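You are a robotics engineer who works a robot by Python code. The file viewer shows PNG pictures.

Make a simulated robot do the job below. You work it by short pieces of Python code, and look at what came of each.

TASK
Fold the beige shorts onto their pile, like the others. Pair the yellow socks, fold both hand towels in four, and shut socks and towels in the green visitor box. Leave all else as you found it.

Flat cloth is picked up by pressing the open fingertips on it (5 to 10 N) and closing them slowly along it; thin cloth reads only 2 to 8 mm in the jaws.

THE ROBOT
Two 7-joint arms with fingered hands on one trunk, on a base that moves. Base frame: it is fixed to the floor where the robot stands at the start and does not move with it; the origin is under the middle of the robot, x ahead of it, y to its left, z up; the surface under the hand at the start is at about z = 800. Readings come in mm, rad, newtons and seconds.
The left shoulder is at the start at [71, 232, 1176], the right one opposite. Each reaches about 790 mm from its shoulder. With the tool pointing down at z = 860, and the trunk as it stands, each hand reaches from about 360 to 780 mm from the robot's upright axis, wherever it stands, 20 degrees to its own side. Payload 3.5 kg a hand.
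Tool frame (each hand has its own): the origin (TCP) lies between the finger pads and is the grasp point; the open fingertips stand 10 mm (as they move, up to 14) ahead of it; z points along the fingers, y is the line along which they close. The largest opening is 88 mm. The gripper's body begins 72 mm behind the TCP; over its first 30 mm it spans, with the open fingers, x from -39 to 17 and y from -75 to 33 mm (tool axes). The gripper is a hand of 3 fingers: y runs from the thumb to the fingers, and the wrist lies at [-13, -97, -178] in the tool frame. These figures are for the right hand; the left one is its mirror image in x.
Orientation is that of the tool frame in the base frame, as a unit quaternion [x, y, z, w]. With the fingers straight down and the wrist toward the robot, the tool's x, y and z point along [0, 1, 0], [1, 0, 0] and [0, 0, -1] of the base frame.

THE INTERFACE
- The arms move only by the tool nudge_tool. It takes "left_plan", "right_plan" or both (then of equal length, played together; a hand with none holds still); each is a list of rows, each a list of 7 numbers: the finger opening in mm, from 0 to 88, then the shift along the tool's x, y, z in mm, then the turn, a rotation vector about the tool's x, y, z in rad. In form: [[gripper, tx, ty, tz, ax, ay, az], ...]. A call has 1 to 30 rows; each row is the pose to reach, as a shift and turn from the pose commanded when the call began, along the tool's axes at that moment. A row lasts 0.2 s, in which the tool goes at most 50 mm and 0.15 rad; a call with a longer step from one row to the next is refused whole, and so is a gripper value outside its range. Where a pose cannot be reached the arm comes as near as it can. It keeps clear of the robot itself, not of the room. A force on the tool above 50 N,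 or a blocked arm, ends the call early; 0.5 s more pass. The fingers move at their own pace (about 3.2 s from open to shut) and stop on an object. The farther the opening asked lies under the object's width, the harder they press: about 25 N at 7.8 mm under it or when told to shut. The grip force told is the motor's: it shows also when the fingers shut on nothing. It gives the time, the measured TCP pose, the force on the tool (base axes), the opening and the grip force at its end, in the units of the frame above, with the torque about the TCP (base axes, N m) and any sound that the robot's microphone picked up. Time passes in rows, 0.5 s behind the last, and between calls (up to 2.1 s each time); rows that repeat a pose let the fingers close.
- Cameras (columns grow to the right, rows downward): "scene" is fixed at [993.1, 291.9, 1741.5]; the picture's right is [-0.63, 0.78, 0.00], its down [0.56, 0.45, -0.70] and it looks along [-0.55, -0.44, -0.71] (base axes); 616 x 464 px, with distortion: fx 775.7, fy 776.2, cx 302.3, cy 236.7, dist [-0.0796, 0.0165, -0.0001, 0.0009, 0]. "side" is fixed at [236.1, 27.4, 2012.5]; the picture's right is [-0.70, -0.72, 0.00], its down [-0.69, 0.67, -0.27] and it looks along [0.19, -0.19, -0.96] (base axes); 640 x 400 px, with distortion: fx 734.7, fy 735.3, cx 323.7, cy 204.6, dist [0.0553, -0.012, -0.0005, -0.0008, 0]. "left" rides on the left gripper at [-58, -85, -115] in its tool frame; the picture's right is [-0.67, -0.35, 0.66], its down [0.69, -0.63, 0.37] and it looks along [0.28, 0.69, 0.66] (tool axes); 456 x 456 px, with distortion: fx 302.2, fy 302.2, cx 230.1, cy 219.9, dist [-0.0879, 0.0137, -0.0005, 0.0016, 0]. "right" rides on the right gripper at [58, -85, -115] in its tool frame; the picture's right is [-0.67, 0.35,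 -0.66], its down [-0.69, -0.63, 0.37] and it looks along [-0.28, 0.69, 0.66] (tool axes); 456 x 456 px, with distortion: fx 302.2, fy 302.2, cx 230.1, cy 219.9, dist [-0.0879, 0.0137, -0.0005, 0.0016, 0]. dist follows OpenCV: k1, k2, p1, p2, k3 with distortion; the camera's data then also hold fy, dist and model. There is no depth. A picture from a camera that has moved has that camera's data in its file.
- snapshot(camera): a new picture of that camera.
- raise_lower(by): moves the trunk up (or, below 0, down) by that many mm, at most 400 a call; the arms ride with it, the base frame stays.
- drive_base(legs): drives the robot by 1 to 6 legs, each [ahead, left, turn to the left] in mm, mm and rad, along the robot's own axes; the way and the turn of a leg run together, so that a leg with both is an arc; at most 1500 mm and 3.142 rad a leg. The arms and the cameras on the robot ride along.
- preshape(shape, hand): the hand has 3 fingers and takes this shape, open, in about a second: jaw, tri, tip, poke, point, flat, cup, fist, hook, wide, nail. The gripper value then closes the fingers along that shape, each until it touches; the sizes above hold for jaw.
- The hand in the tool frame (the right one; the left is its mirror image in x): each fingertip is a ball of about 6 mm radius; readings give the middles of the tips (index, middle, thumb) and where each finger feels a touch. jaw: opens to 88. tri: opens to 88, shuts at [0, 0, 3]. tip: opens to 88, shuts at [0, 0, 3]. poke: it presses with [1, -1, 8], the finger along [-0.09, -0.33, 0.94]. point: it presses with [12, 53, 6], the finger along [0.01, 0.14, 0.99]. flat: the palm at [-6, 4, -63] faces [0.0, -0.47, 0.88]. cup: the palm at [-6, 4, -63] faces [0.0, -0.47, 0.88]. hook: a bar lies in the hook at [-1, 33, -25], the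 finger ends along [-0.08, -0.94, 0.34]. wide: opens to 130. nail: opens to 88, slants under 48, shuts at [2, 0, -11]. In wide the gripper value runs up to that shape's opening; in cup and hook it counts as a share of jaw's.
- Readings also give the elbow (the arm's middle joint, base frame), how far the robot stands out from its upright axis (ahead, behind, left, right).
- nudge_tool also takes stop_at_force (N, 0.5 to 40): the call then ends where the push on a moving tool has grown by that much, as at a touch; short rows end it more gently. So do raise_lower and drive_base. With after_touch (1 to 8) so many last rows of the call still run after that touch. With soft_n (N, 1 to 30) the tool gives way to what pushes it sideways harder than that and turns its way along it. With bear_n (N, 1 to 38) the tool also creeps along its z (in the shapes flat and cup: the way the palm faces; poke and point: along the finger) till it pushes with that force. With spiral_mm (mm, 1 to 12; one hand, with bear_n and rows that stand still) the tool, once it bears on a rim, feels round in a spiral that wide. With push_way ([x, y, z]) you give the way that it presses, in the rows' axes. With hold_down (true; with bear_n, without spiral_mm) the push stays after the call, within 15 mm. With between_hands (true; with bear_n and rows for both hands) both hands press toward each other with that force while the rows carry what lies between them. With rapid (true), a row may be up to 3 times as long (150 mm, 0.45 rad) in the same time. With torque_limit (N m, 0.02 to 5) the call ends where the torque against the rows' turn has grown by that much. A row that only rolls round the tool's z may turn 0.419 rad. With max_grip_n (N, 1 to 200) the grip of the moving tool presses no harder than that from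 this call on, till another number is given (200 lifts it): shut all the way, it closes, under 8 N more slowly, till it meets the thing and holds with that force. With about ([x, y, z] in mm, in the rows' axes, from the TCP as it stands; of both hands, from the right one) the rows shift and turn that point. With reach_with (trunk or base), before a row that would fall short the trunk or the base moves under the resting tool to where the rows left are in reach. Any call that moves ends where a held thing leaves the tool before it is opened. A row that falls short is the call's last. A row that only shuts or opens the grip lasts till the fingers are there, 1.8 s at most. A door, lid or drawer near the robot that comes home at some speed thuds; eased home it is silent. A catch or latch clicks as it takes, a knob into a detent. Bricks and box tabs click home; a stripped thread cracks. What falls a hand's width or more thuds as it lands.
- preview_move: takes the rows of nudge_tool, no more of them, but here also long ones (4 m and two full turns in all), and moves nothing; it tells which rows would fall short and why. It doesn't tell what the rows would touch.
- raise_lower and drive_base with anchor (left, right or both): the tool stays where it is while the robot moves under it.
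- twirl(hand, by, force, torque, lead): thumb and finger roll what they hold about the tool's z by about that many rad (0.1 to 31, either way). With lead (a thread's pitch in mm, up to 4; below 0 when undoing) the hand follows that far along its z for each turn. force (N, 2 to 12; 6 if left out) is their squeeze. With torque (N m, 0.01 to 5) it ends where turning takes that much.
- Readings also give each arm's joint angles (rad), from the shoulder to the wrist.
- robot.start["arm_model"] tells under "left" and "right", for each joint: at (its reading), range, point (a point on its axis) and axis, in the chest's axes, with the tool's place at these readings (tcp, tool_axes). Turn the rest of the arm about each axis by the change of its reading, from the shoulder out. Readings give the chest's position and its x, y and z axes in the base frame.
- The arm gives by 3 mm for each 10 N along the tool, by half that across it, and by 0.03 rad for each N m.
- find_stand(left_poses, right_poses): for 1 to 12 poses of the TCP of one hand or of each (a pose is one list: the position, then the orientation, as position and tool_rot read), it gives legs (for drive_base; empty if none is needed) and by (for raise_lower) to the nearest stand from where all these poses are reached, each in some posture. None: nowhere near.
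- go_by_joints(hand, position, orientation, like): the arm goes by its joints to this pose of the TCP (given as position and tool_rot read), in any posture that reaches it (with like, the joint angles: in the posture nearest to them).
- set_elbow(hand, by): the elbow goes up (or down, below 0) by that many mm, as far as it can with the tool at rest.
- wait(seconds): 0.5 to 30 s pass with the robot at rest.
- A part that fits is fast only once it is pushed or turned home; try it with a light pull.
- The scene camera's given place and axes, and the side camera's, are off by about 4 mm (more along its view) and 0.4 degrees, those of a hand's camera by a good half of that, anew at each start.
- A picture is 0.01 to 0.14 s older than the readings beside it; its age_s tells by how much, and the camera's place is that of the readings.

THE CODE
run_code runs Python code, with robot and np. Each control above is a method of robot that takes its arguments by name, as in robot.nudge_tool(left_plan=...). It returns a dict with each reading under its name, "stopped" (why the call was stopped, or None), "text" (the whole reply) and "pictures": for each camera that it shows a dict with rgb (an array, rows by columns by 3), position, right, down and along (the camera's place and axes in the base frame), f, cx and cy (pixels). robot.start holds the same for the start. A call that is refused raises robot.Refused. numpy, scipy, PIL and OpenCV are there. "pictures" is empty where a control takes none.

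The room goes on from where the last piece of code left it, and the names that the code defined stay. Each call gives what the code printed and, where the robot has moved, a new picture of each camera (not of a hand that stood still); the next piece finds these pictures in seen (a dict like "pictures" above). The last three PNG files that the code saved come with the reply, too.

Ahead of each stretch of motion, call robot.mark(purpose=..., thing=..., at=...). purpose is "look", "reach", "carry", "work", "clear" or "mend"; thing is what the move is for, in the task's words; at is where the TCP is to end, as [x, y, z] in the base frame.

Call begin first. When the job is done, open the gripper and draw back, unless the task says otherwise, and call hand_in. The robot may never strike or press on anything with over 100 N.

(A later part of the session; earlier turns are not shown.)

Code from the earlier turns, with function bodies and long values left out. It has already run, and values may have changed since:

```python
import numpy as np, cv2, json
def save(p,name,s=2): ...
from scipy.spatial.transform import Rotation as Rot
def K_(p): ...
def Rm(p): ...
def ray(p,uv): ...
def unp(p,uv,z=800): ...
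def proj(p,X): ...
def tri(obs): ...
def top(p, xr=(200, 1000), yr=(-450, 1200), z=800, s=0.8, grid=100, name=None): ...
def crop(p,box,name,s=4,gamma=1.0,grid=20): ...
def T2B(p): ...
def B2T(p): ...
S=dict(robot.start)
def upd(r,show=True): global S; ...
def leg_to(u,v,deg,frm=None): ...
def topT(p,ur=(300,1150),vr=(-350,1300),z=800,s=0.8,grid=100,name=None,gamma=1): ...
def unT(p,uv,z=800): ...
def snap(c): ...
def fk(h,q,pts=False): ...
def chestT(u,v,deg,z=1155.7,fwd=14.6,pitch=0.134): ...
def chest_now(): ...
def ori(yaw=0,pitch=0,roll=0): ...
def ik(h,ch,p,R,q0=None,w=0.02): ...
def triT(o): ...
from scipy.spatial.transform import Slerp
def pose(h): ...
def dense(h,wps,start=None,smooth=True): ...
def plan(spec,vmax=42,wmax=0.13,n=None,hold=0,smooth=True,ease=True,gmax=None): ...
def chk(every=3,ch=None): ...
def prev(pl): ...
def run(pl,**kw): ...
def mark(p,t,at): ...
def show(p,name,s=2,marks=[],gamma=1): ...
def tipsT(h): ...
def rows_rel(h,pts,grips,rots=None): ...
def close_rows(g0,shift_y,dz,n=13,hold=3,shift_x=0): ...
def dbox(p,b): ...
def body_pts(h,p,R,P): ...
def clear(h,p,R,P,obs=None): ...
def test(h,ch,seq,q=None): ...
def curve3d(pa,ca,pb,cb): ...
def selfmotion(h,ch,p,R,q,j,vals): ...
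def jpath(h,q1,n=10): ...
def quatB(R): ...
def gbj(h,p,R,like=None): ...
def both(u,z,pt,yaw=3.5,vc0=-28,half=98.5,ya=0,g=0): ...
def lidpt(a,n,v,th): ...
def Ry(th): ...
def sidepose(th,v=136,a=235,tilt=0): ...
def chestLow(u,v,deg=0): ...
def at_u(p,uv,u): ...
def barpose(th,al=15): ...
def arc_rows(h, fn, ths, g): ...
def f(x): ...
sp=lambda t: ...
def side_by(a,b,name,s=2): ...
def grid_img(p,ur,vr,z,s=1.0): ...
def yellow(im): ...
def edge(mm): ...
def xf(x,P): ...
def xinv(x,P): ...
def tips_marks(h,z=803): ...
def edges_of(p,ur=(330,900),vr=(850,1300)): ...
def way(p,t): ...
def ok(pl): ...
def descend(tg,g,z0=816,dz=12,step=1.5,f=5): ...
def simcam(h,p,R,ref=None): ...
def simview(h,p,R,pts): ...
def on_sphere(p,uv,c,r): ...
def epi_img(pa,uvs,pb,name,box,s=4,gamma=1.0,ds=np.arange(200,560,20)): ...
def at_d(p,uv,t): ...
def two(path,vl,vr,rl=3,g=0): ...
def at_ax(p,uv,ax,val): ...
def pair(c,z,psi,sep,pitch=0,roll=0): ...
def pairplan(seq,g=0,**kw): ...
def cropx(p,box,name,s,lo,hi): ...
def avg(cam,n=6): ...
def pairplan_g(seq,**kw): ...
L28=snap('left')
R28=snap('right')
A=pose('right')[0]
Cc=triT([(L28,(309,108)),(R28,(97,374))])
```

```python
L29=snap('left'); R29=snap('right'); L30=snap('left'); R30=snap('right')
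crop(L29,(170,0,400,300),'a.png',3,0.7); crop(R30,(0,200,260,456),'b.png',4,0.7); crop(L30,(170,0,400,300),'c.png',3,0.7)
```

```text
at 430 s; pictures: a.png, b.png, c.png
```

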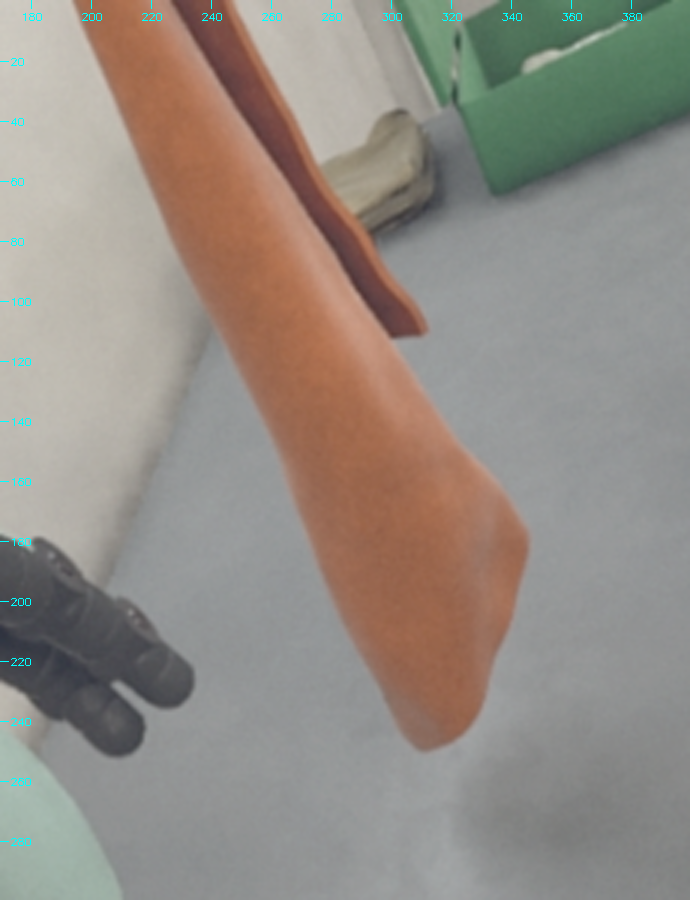

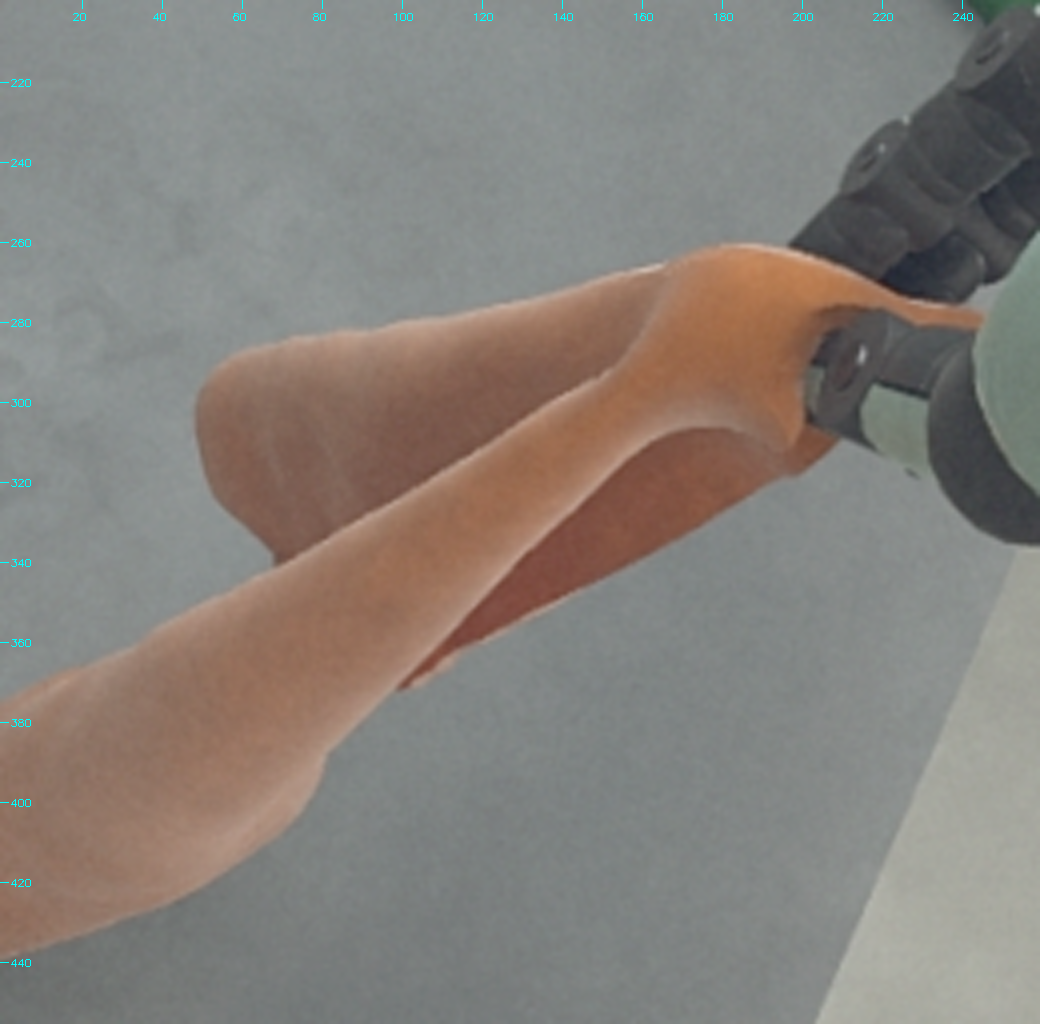

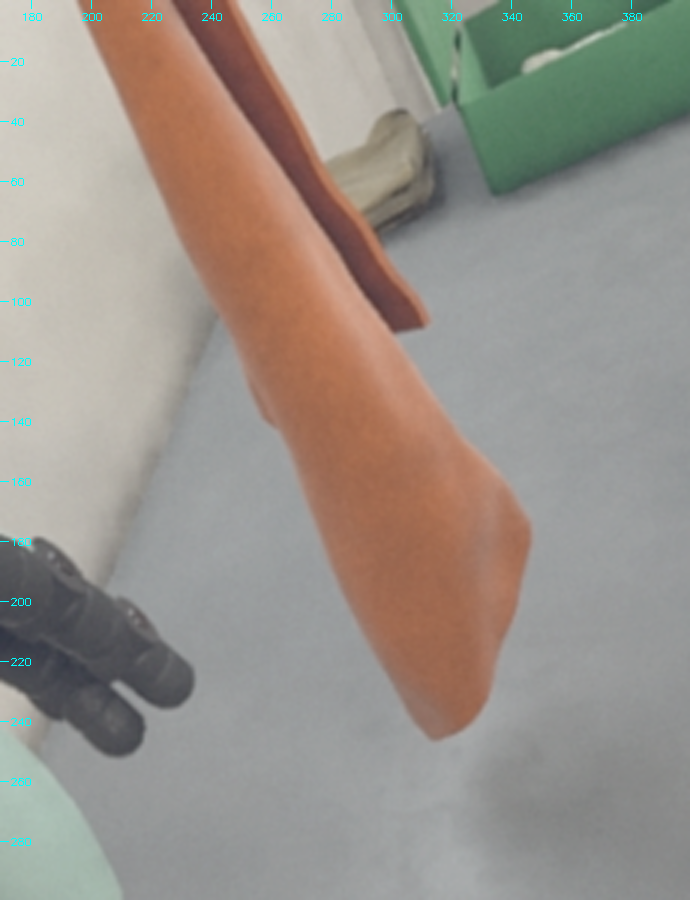

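```python
A=pose('right')[0]; Cc=triT([(L30,(312,107)),(R30,(99,371))]); print(Cc)
ch=chest_now()
def walk(h,seq,n=6,q=None):
    q=np.array(S[h+'_joint angles']) if q is None else q; p0,R0_=pose(h); worst=0
    for p,R in seq:
        sl=Slerp([0,1],Rot.from_matrix([R0_,R]))
        for f in np.linspace(0,1,n+1)[1:]:
            q,e,er,P=ik(h,ch,p0+(np.array(p)-p0)*f,sl(f).as_matrix(),q); worst=max(worst,e)
        p0,R0_=np.array(p,float),R
    return round(worst,1),q.round(2),P[3].round()
for P_,yw in [((700,925,1296),-82),((640,925,1296),-105),((610,930,1296),-115),((640,880,1296),-115)]:
    Rz=Rot.from_euler('z',yw+82,degrees=True).as_matrix(); C2=np.array(P_)+Rz@(Cc[0]-A)
    print(P_,yw,'R',walk('right',[(P_,ori(yw,5,6))]))
    for mis in (10,25):
        R=ori(55+yw+82-mis,0,-60); g=C2+[0,0,20]+R[:,2]*20
        print('   L yaw',55+yw+82-mis,walk('left',[(g-R[:,2]*100,R),(g,R)]))
```

```text
(array([ 675.4,  917.5, 1043.1]), [2.8, 2.8])
(700, 925, 1296) -82 R (np.float64(0.0), array([ 2.78,  0.47, -2.52,  0.87, -1.78,  2.31, -2.23]), array([ 403.,  912., 1387.]))
   L yaw 45 (np.float64(0.0), array([ 1.33, -0.16, -0.76,  1.52,  0.47, -2.12,  2.97]), array([ 475., 1199.,  990.]))
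   L yaw 30 (np.float64(0.0), array([ 1.44,  0.11, -0.92,  1.66,  0.7 , -1.85,  2.92]), array([ 515., 1260., 1026.]))
(640, 925, 1296) -105 R (np.float64(2.1), array([ 2.84,  0.48, -2.54,  0.99, -2.09,  2.83, -2.27]), array([ 385.,  911., 1399.]))
   L yaw 22 (np.float64(0.0), array([ 1.34,  0.14, -0.91,  1.91,  0.77, -1.94,  2.9 ]), array([ 509., 1278., 1002.]))
   L yaw 7 (np.float64(0.0), array([ 1.41,  0.34, -0.97,  1.95,  0.83, -1.52,  2.68]), array([ 526., 1327., 1033.]))
(610, 930, 1296) -115 R (np.float64(9.5), array([ 2.93,  0.53, -2.54,  1.15, -2.  ,  2.83, -2.04]), array([ 362.,  901., 1414.]))
   L yaw 12 (np.float64(0.0), array([ 1.46,  0.34, -1.03,  2.06,  0.87, -1.75,  2.94]), array([ 529., 1323., 1045.]))
   L yaw -3 (np.float64(0.0), array([ 1.37,  0.41, -0.94,  2.04,  0.9 , -1.38,  2.51]), array([ 523., 1352., 1028.]))
(640, 880, 1296) -115 R (np.float64(7.7), array([ 2.84,  0.6 , -2.54,  1.07, -2.13,  2.83, -2.14]), array([ 384.,  876., 1403.]))
   L yaw 12 (np.float64(0.0), array([ 1.49,  0.2 , -1.01,  1.8 ,  0.78, -1.61,  2.81]), array([ 524., 1279., 1044.]))
   L yaw -3 (np.float64(0.0), array([ 1.43,  0.27, -0.94,  1.79,  0.85, -1.28,  2.41]), array([ 525., 1305., 1033.]))
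at 430 s; pictures: none, as the robot has not moved
```

```python
Gp=Cc[0]+np.array([16,-11,22.]); 
for yw in (34,30,25):
    R=ori(yw,0,-55); pre=Gp-R[:,1]*10-R[:,2]*95
    pl=plan({'left':[((625,1100,1125),ori(-12,4,-38),50),(pre,R,40),(Gp-R[:,1]*8,R,40)]}); print(yw,end=' ')
    if ok(pl): break
pl=plan({'left':[((625,1100,1125),ori(-12,4,-38),50),(pre,R,40)]})
if ok(pl):
    chk(5)
    mark('reach','orange hand towel (second corner)',Gp)
    r=run(pl); print(S['left_joint angles'])
```

```text
34 rows 18 every row is in reach
rows 16 every row is in reach
left 0 [ 665. 1224. 1114.] err 0.0 [ 1.36  1.12 -0.59  1.69  2.35 -1.46  0.38] el [ 457. 1536. 1121.] wr [ 644. 1366. 1258.]
left 5 [ 629. 1138. 1124.] err 0.0 [ 1.49  1.13 -0.75  2.03  1.86 -1.19  1.35] el [ 463. 1528. 1146.] wr [ 568. 1282. 1252.]
left 10 [ 626. 1044. 1124.] err 0.0 [ 1.71  0.85 -0.98  2.15  1.37 -1.54  2.58] el [ 513. 1444. 1169.] wr [ 504. 1164. 1233.]
left 15 [ 640.  965. 1120.] err 0.0 [ 1.36 -0.01 -0.61  1.91  0.99 -2.52  2.97] el [ 499. 1236. 1005.] wr [ 474. 1038. 1211.]
t 435.2 stopped None
  left T [ 639.3  964.2 1119.7] F [-1.3  0.9 -2. ] w 40.4 g 0.0 elb [ 501. 1234. 1009.]
  right T [ 701.   923.2 1296.9] F [-1.8  0.8 -0.1] w 4.3 g 25.3 elb [ 401.  911. 1387.]
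  base T [ 152.3 1091. ] 0.2 trunk [-193.0, 261.0] chest [ 179. 1091. 1114.] pitch -0.1835
   ["left joints allow a turn about the tool's z of: [6.283, -0.175]"]
[1.375, -0.007, -0.613, 1.918, 1.038, -2.569, 3.016]
at 435 s; pictures: scene, left, side
```

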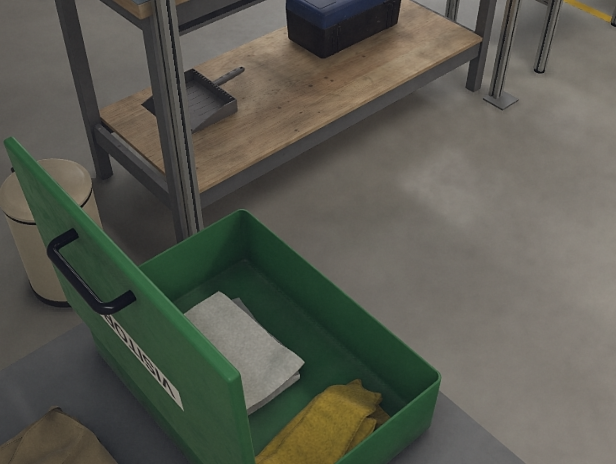

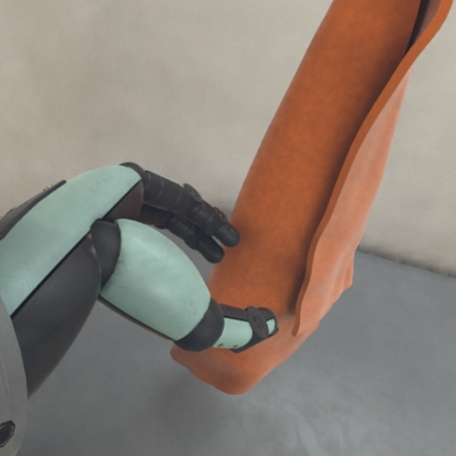

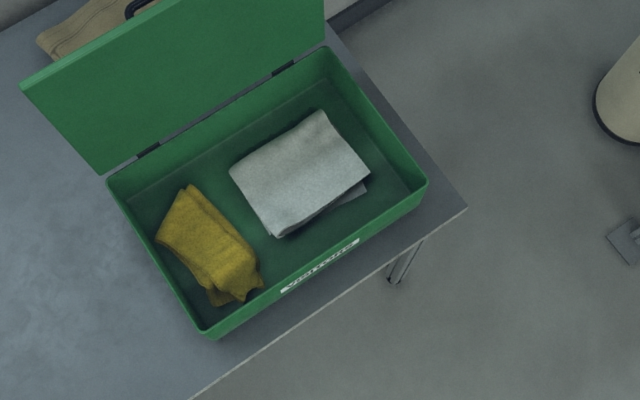

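```python
L31=snap('left'); R31=snap('right'); show(L31,'a.png',2,[Cc[0],Gp],0.7); crop(R31,(0,200,260,456),'b.png',4,0.7)
```

```text
at 436 s; pictures: a.png, b.png
```

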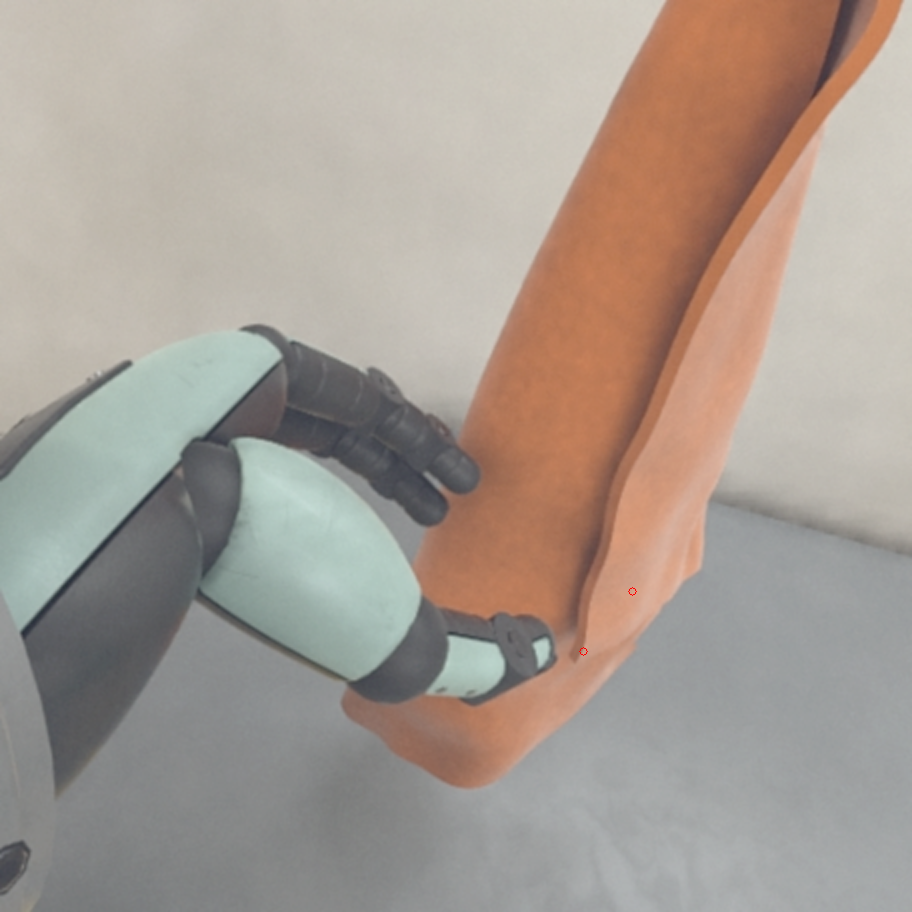

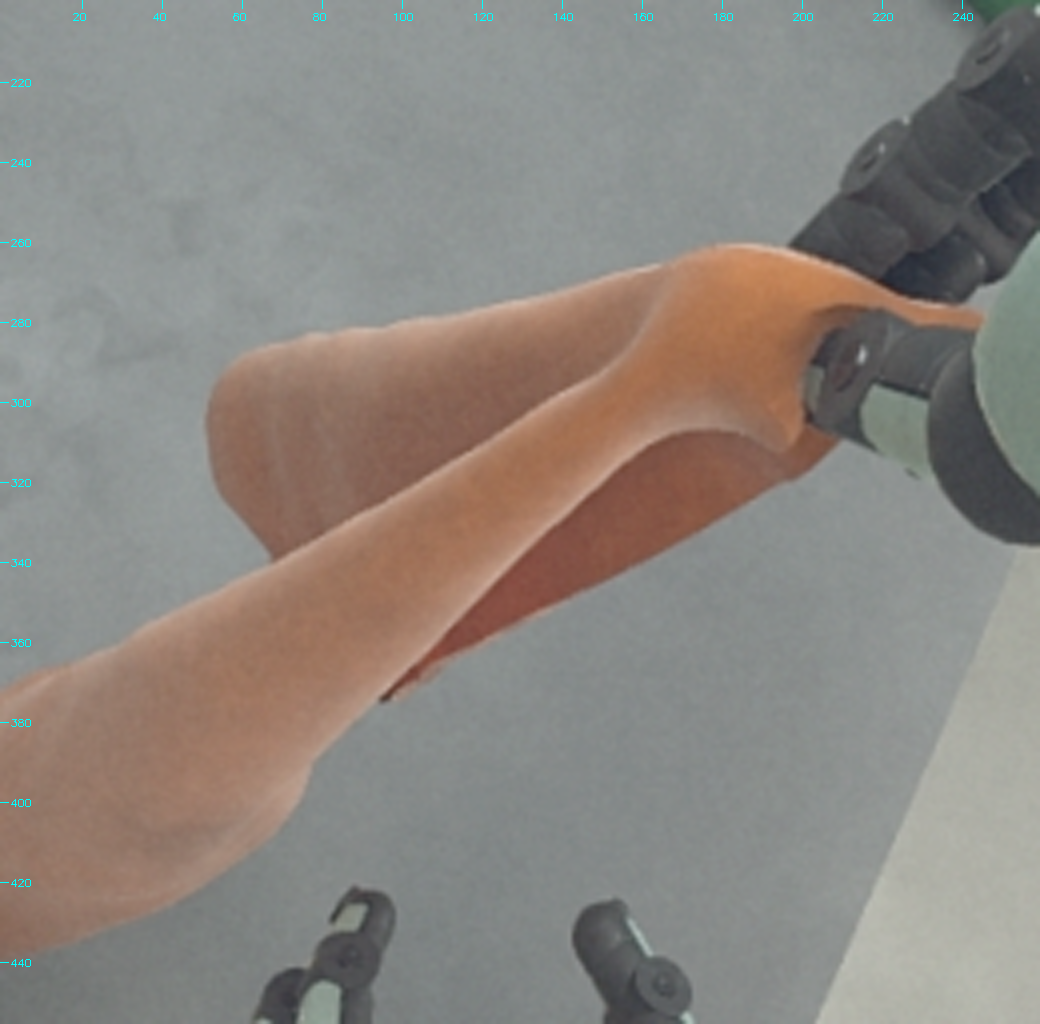

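```python
Cc=triT([(L31,(288,330)),(R31,(95,375))]); print(Cc)
curve3d(L31,[(293,300),(305,250),(330,195)],R31,[(95,375),(110,366),(140,351),(170,335),(200,318)])
for uv in [(318,320),(348,286)]: print(uv,[at_ax(L31,uv,2,z).round() for z in (1030,1010)])
Gp=Cc[0]+np.array([15,-13,20.]); R=ori(34,0,-55); tcp=Gp-R[:,1]*13
pl=plan({'left':[(tcp-R[:,2]*45,R,38),(tcp,R,38)]},vmax=18)
if ok(pl):
    r=run(pl); L32=snap('left'); R32=snap('right'); show(L32,'a.png',2,gamma=0.7); crop(R32,(0,200,260,456),'b.png',4,0.7)
```

```text
(array([ 677.3,  918.6, 1033.2]), [1.4, 1.4])
(293, 300) [ 680.  924. 1066.] 0.0 [100. 372.]
(305, 250) [ 684.  930. 1110.] 0.1 [107. 368.]
(330, 195) [ 685.  929. 1152.] 0.1 [124. 359.]
(318, 320) [array([ 698.,  892., 1030.]), array([ 714.,  885., 1010.])]
(348, 286) [array([ 747.,  863., 1030.]), array([ 768.,  853., 1010.])]
rows 8 every row is in reach
t 438.4 stopped None
  left T [ 681.5  898.5 1053.4] F [-0.4  1.1 -1.3] w 39.2 g 0.3 elb [ 508. 1232. 1028.]
  right T [ 700.7  923.1 1297.1] F [-1.1  0.8  0.2] w 4.3 g 25.3 elb [ 400.  910. 1388.]
  base T [ 152.3 1091. ] 0.2 trunk [-193.0, 261.0] chest [ 178. 1091. 1115.] pitch -0.1827
   ["left joints allow a turn about the tool's z of: [6.283, -0.349]"]
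at 439 s; pictures: scene, left, side, a.png, b.png
```

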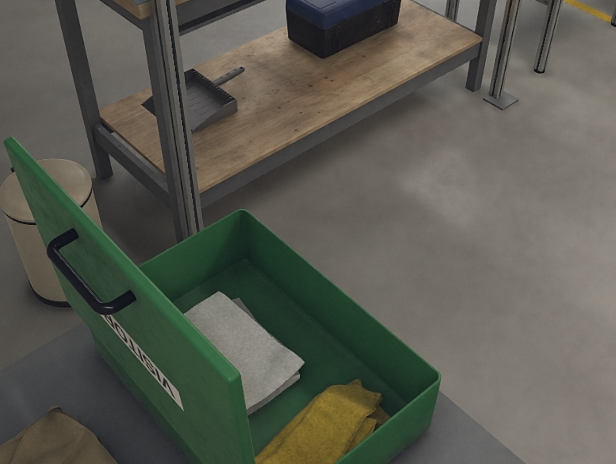

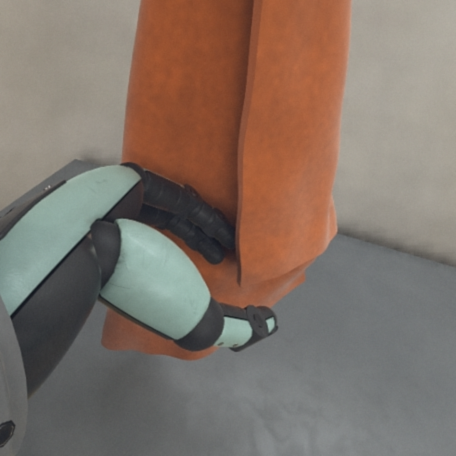

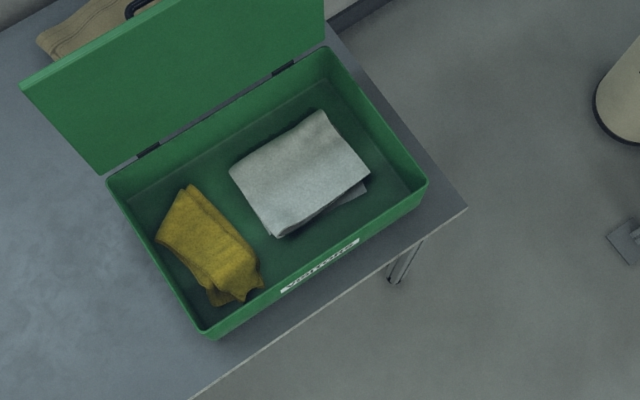

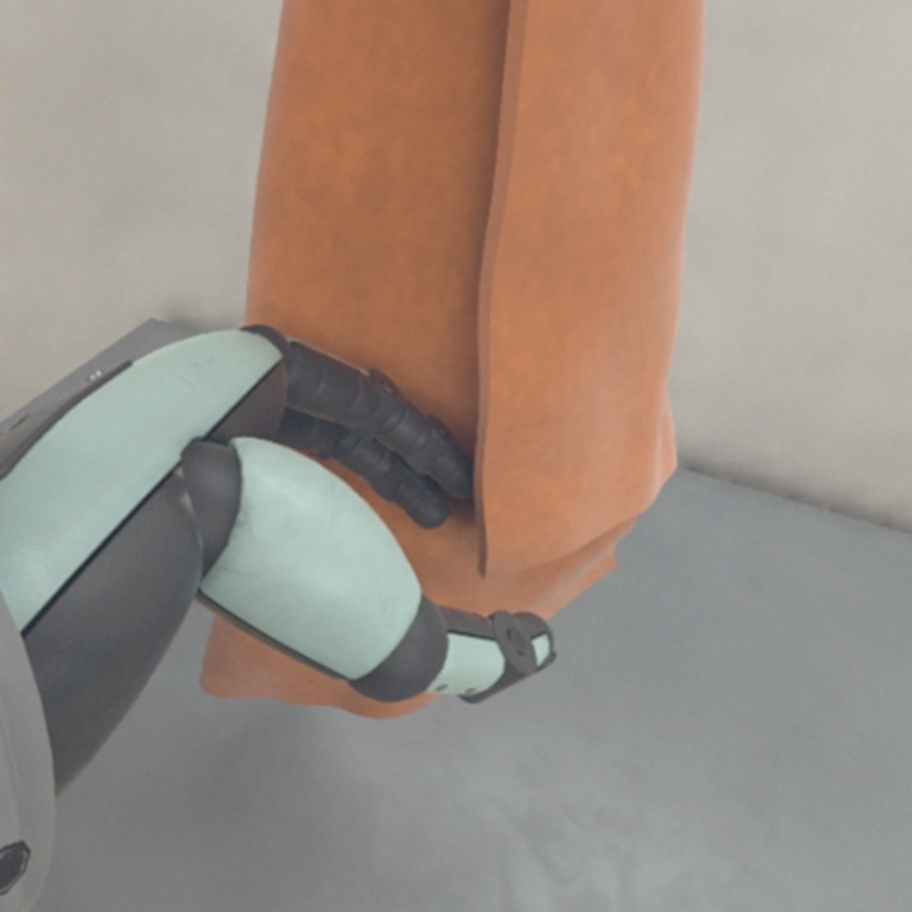

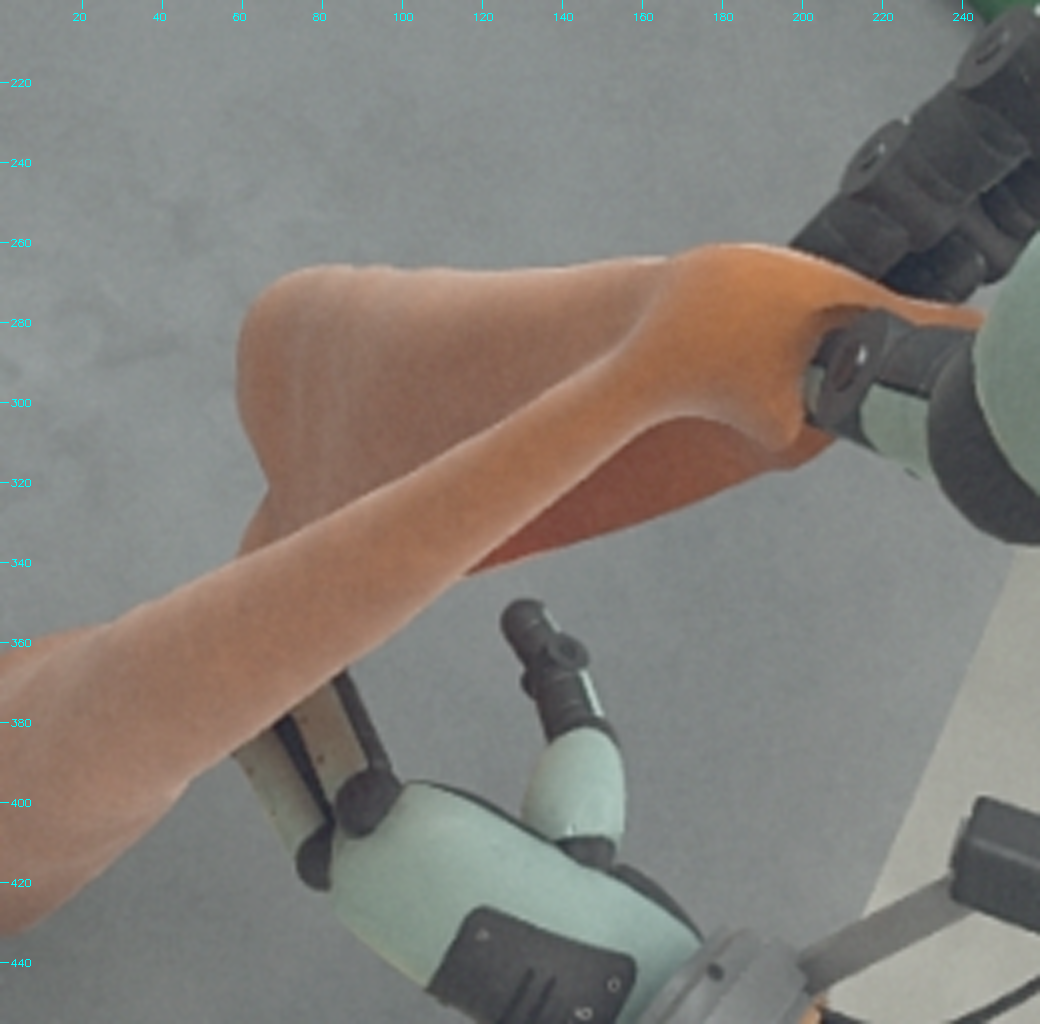

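```python
L33=avg('left',4); R33=avg('right',4)
print(pose('left'),pose('right')); print(tipsT('left'))
print(B2T(L33['position']),B2T(R33['position']))
show(L33,'L33.png',2,marks=list(tipsT('left')),gamma=0.8); show(R33,'R33.png',2,marks=list(tipsT('left')),gamma=0.8)
print({k:v for k,v in S.items() if k not in('pictures','text')})
```

```text
(array([ 681.50962364,  898.51056916, 1053.4       ]), array([[-3.20432246e-01,  8.27950691e-01,  4.60239969e-01],
       [ 4.73410544e-01,  5.60800857e-01, -6.79253160e-01],
       [-8.20491092e-01,  2.27838690e-04, -5.71659265e-01]])) (array([ 700.69814661,  923.13597445, 1297.1       ]), array([[ 0.98423227,  0.13351711,  0.11601729],
       [ 0.14226625, -0.98730086, -0.07069183],
       [ 0.10510541,  0.08608253, -0.99072834]]))
[[ 704.9015907   908.1968099  1055.82541081]
 [ 700.5716737   914.59402478 1044.38830188]
 [ 660.43950736  882.8995616  1052.01196433]]
[ 577.08768802  900.26252856 1167.5       ] [ 733.30952008 1024.56682933 1411.8       ]
{'stopped': None, 't': 438.4, 'left_position': [824.5, 769.4, 1053.4], 'left_tool_rot': [0.481, 0.745, -0.251, 0.389], 'left_wrist_force': [-0.2, 1.2, -1.3], 'left_moment': [-0.3, -0.23, -0.24], 'left_width': 39.2, 'left_gripper_force': 0.3, 'left_shape': 'jaw', 'left_fingertips': [[-4.9, 24.8, 2.8], [8.9, 24.8, 3.0], [0.5, -26.2, 1.7]], 'left_joint angles': [1.454, 0.024, -0.862, 1.602, 0.775, -2.044, 2.95], 'left_elbow': [710.0, 1128.0, 1028.0], 'right_position': [847.6, 790.4, 1297.1], 'right_tool_rot': [0.998, -0.016, 0.052, 0.044], 'right_wrist_force': [-0.9, 1.0, 0.2], 'right_moment': [-0.13, -0.16, 0.05], 'right_width': 4.3, 'right_gripper_force': 25.3, 'right_shape': 'jaw', 'right_fingertips': [[5.4, 6.7, 3.4], [-8.0, 10.8, 4.2], [-4.1, -5.7, 0.8]], 'right_joint angles': [2.786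, 0.469, -2.531, 0.869, -1.778, 2.327, -2.241], 'right_elbow': [549.0, 829.0, 1388.0], 'trunk travel left (down, up)': [-193.0, 261.0], 'robot x, y, heading': [335.8, 1049.2, -0.167], 'stands out': [600.0, 260.0, 310.0, 290.0], 'chest position': [361.5, 1044.7, 1115.1], 'chest axes': [[0.9689, -0.1667, -0.1827], [0.1697, 0.9855, 0.0005], [0.1799, -0.0315, 0.9832]], 'arm_model': {'left': {'at': [1.98863, 0.90076, -1.47184, 2.20034, 1.77622, -1.73643, 2.31919], 'range': [[-1.15192, 2.96706], [-0.40143, 2.56563], [-2.56563, 2.56563], [0.03491, 2.51327], [-2.86234, 2.86234], [-2.86234, 2.86234], [-3.00197, 3.00197]], 'point': [[36.7, 174.2, 0.7], [54.8, 233.4, 27.4], [122.8, 273.2, 71.6], [295.1, 340.9, 176.4], [315.2, 247.6, 167.3], [303.5, 59.0, 121.4], [342.3, 58.9, 82.5]], 'axis': [[0.0007, -0.9556, -0.2945], [-0.4083, -0.2691, 0.8723], [-0.7526, -0.4415, -0.4885], [0.4573, 0.1833, -0.8702], [0.0602, 0.9699, 0.2359], [-0.8028, 0.5886, -0.095], [-0.7055, 0.0018, 0.7087]], 'slides': [False, False, False, False, False, False, False], 'tcp': [423.9, 45.9, -41.4], 'tool_axes': [[-0.0005, 1.0, -0.0031], [0.9906, 0.0009, 0.1369], [0.1369, -0.003, -0.9906]]}, 'right': {'at': [0.98245, 1.66173, -0.57212, 2.18882, -2.2321, 1.48004, -2.66843], 'range': [[-1.15192, 2.96706], [-0.40143, 2.56563], [-2.56563, 2.56563], [0.03491, 2.51327], [-2.86234, 2.86234], [-2.86234, 2.86234], [-3.00197, 3.00197]], 'point': [[36.6, -171.8, 1.1], [53.1, -236.6, 9.6], [68.7, -324.1, 25.9], [131.1, -521.6, 74.3], [208.8, -472.3, 101.5], [333.0, -327.2, 137.7], [371.8, -327.3, 98.7]], 'axis': [[-0.001, -0.955, 0.2965], [-0.5528, -0.2466, -0.796], [0.172, -0.9684, 0.1805], [-0.3863, 0.1023, 0.9167], [0.6389, 0.7464, 0.186], [0.0703, 0.7683, -0.6362], [0.7051, -0.0007, -0.7091]], 'slides': [False, False,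 False, False, False, False, False], 'tcp': [453.2, -314.8, -25.4], 'tool_axes': [[-0.0033, 1.0, -0.0043], [0.9907, 0.0038, 0.1363], [0.1363, -0.0038, -0.9907]]}}, "left joints allow a turn about the tool's z of": [6.283, -0.349], "right joints allow a turn about the tool's z of": [0.175, -1.571], 'left_mean force': [0.14, 0.07, -0.67], 'right_mean force': [-0.17, 0.32, 4.69], 'stopped in row 6 (left hand)': "the force on the tool changed by as much as was asked; the commanded pose now lies on the row's line, as far along as the tool got", 'left hand out of reach, approached as far as the arm can': 'row 11 (row 11: the arm is stretched; short by 4.0 mm and 0.017 rad)', 'stopped in row 7 (left hand)': "the force on the tool changed by as much as was asked; the commanded pose now lies on the row's line, as far along as the tool got", 'stopped in row 7 (right hand)': "the force on the tool changed by as much as was asked; the commanded pose now lies on the row's line, as far along as the tool got", 'right_touch': [[7.7, 12.2, -12.9], [-9.8, 11.9, -11.8], [-0.5, 3.4, -6.6]], 'left_touch': [[-1.2, 9.0, 2.7], [8.5, 9.9, 2.0], [1.1, -4.5, 1.1]], 'stopped in row 12 (left hand)': "the force on the tool changed by as much as was asked; the commanded pose now lies on the row's line, as far along as the tool got", 'stopped in row 9 (right hand)': "the force on the tool changed by as much as was asked; the commanded pose now lies on the row's line, as far along as the tool got", 'right hand out of reach, approached as far as the arm can': 'row 14 (row 14: joint 3, 4, 5 at its end (1 is at the shoulder); short by 8.0 mm and 0.0 rad)', 'stopped in row 10 (right hand)': "the force on the tool changed by as much as was asked; the commanded pose now lies on the row's line, as far along as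 the tool got", 'stopped in row 11 (right hand)': "the force on the tool changed by as much as was asked; the commanded pose now lies on the row's line, as far along as the tool got", 'stopped in row 10 (left hand)': "the force on the tool changed by as much as was asked; the commanded pose now lies on the row's line, as far along as the tool got"}
at 440 s; pictures: L33.png, R33.png
```

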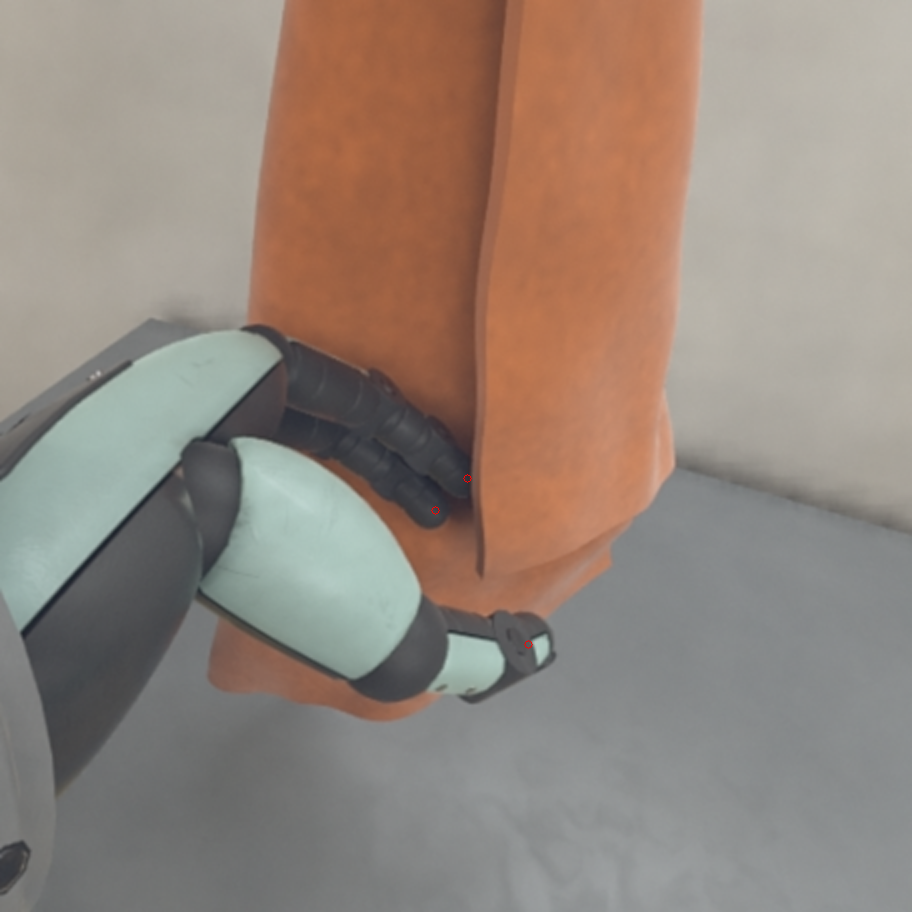

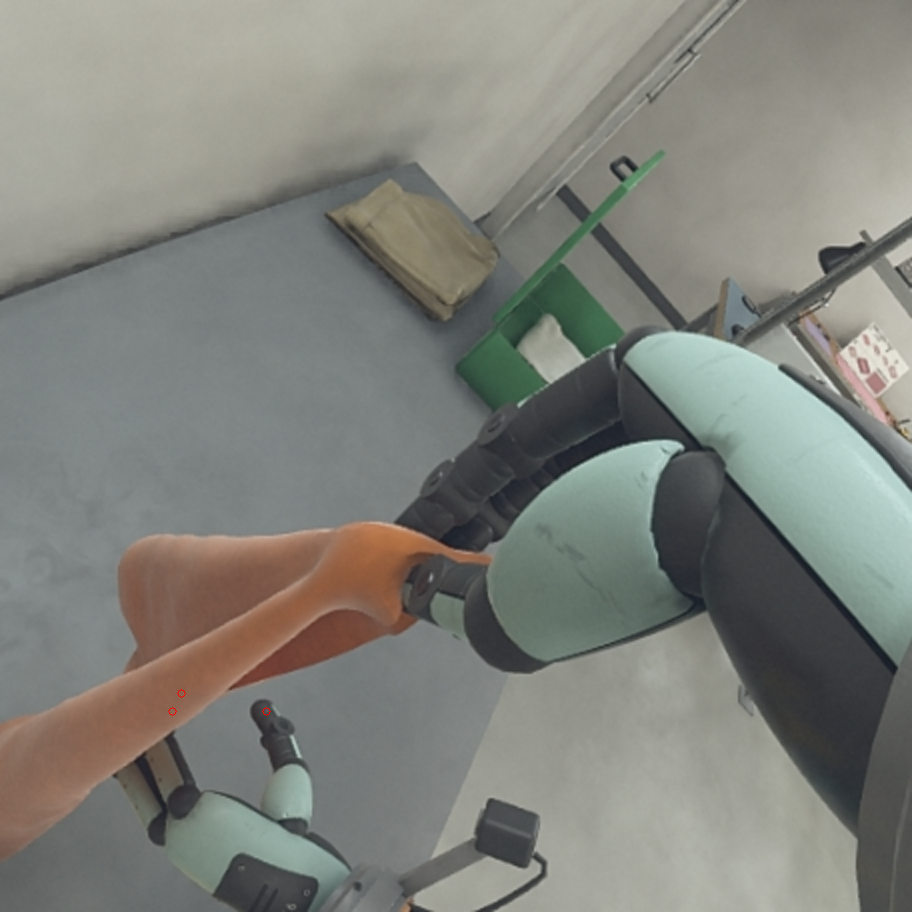

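```python
crop(R33,(40,260,240,440),'cR.png',5,0.7); crop(L33,(180,180,350,350),'cL.png',5,0.8)
for t in range(130,220,10):
    X=at_d(L33,(242,288),t); print(t,X.round(),proj(R33,T2B(X))[0].round())
```

```text
130 [ 662.  897. 1069.] [130. 362.]
140 [ 668.  897. 1061.] [123. 359.]
150 [ 675.  896. 1054.] [117. 356.]
160 [ 681.  896. 1046.] [111. 354.]
170 [ 688.  896. 1038.] [104. 351.]
180 [ 694.  895. 1031.] [ 98. 348.]
190 [ 700.  895. 1023.] [ 93. 346.]
200 [ 707.  895. 1016.] [ 87. 343.]
210 [ 713.  895. 1008.] [ 81. 341.]
at 440 s; pictures: cR.png, cL.png
```

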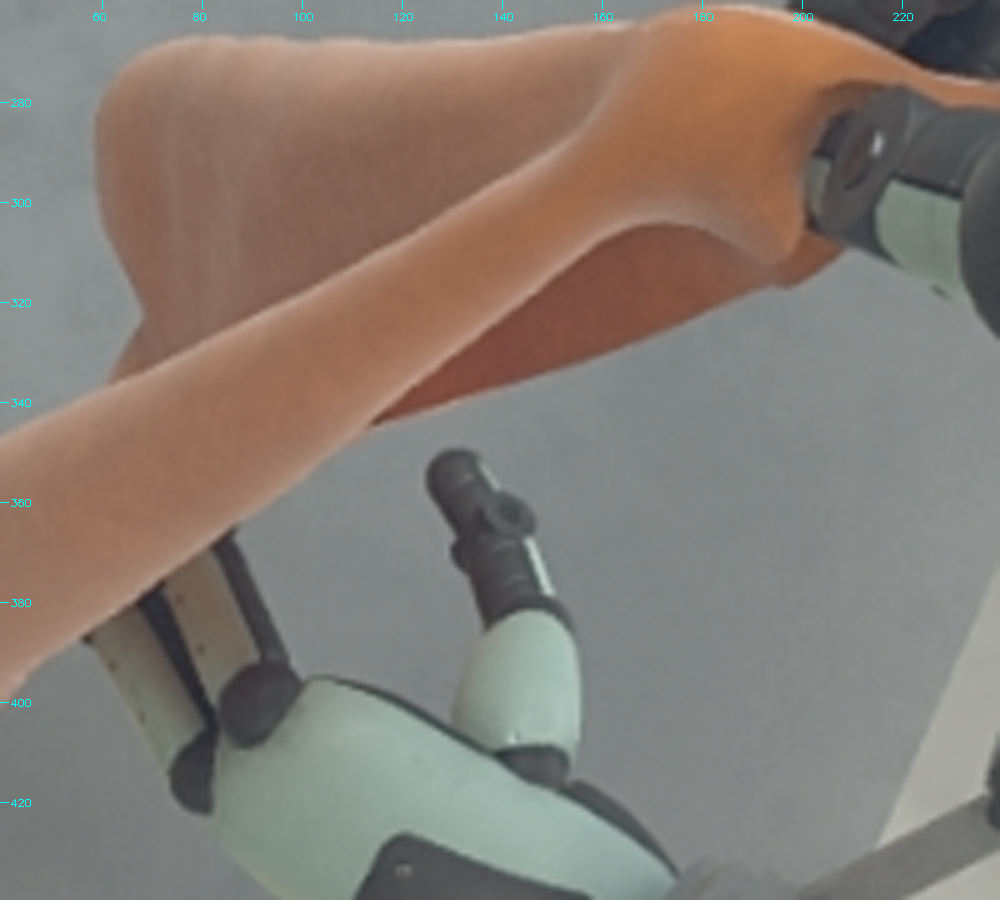

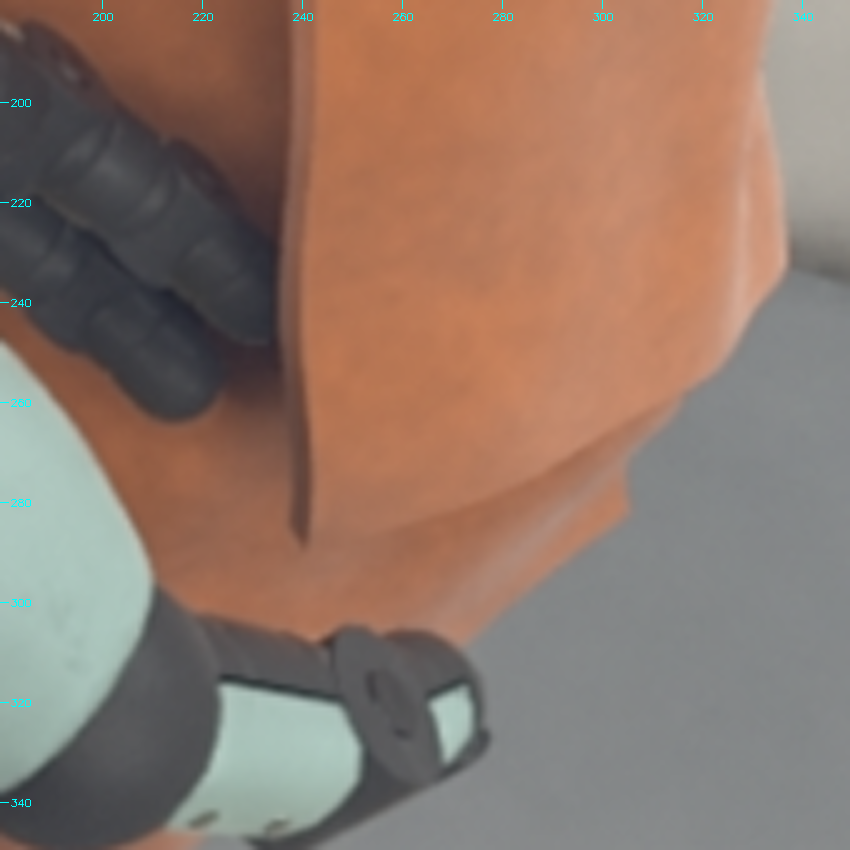

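```python
cb=[(100,351),(114,344),(140,337),(165,328),(192,317),(198,316),(207,310)]
curve3d(L33,[(242,288),(255,285),(270,280),(285,275),(300,267),(315,259),(325,251)],R33,cb)
p,R=pose('left')
for X in [(690,896,1035),(690,896,1055)]:
    print(R.T@(np.array(X)-p))
```

```text
(242, 288) [ 690.  896. 1036.] 0.0 [102. 350.]
(255, 285) [ 687.  890. 1045.] 0.1 [110. 346.]
(270, 280) [ 683.  884. 1056.] 0.1 [119. 343.]
(285, 275) [ 678.  879. 1067.] 0.1 [129. 340.]
(300, 267) [ 674.  875. 1078.] 0.1 [137. 338.]
(315, 259) [ 671.  872. 1088.] 0.1 [144. 335.]
(325, 251) [ 669.  870. 1095.] 0.2 [149. 334.]
[11.18791582  5.61749141 16.13145307]
[-5.22190602  5.62204818  4.69826776]
at 440 s; pictures: none, as the robot has not moved
```

```python
p,R=pose('left')
dz_=np.array([R[0,2],R[1,2],0]); dz_/=np.linalg.norm(dz_)
tgt=p+dz_*17-R[:,1]*4+np.array([0,0,3])
pts=[p+(tgt-p)*f for f in (0.15,0.35,0.55,0.75,0.9,1.0)]
gs=[36,33,30,27,24,22]
pl={'left_plan':rows_rel('left',pts,gs)}
if ok(pl):
    mark('reach','orange hand towel',tgt); r=run(pl)
    L34=avg('left',3); R34=avg('right',3)
    print(pose('left')[0],tipsT('left'),S['left_width'])
    crop(R34,(20,240,240,440),'cR.png',4,0.7); crop(L34,(140,140,360,360),'cL.png',4,0.8)
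```

```text
rows 6 every row is in reach
t 441.8 stopped None
  left T [ 688.8  882.3 1056.5] F [-0.8  0.5 -1. ] w 21.3 g 0.0 elb [ 506. 1220. 1038.]
  right T [ 700.8  923.  1297. ] F [-1.   0.7  0.1] w 4.3 g 25.0 elb [ 400.  910. 1388.]
  base T [ 152.3 1091. ] 0.2 trunk [-193.0, 261.0] chest [ 178. 1091. 1115.] pitch -0.1828
   ["left joints allow a turn about the tool's z of: [5.411, -0.175]"]
[ 688.77302178  882.3104751  1056.5       ] [[ 706.11015017  886.69007813 1058.80934116]
 [ 701.43596934  893.02346574 1046.98308922]
 [ 675.25917117  869.8140473  1054.84617598]] 21.3
at 443 s; pictures: scene, left, side, cR.png, cL.png
```

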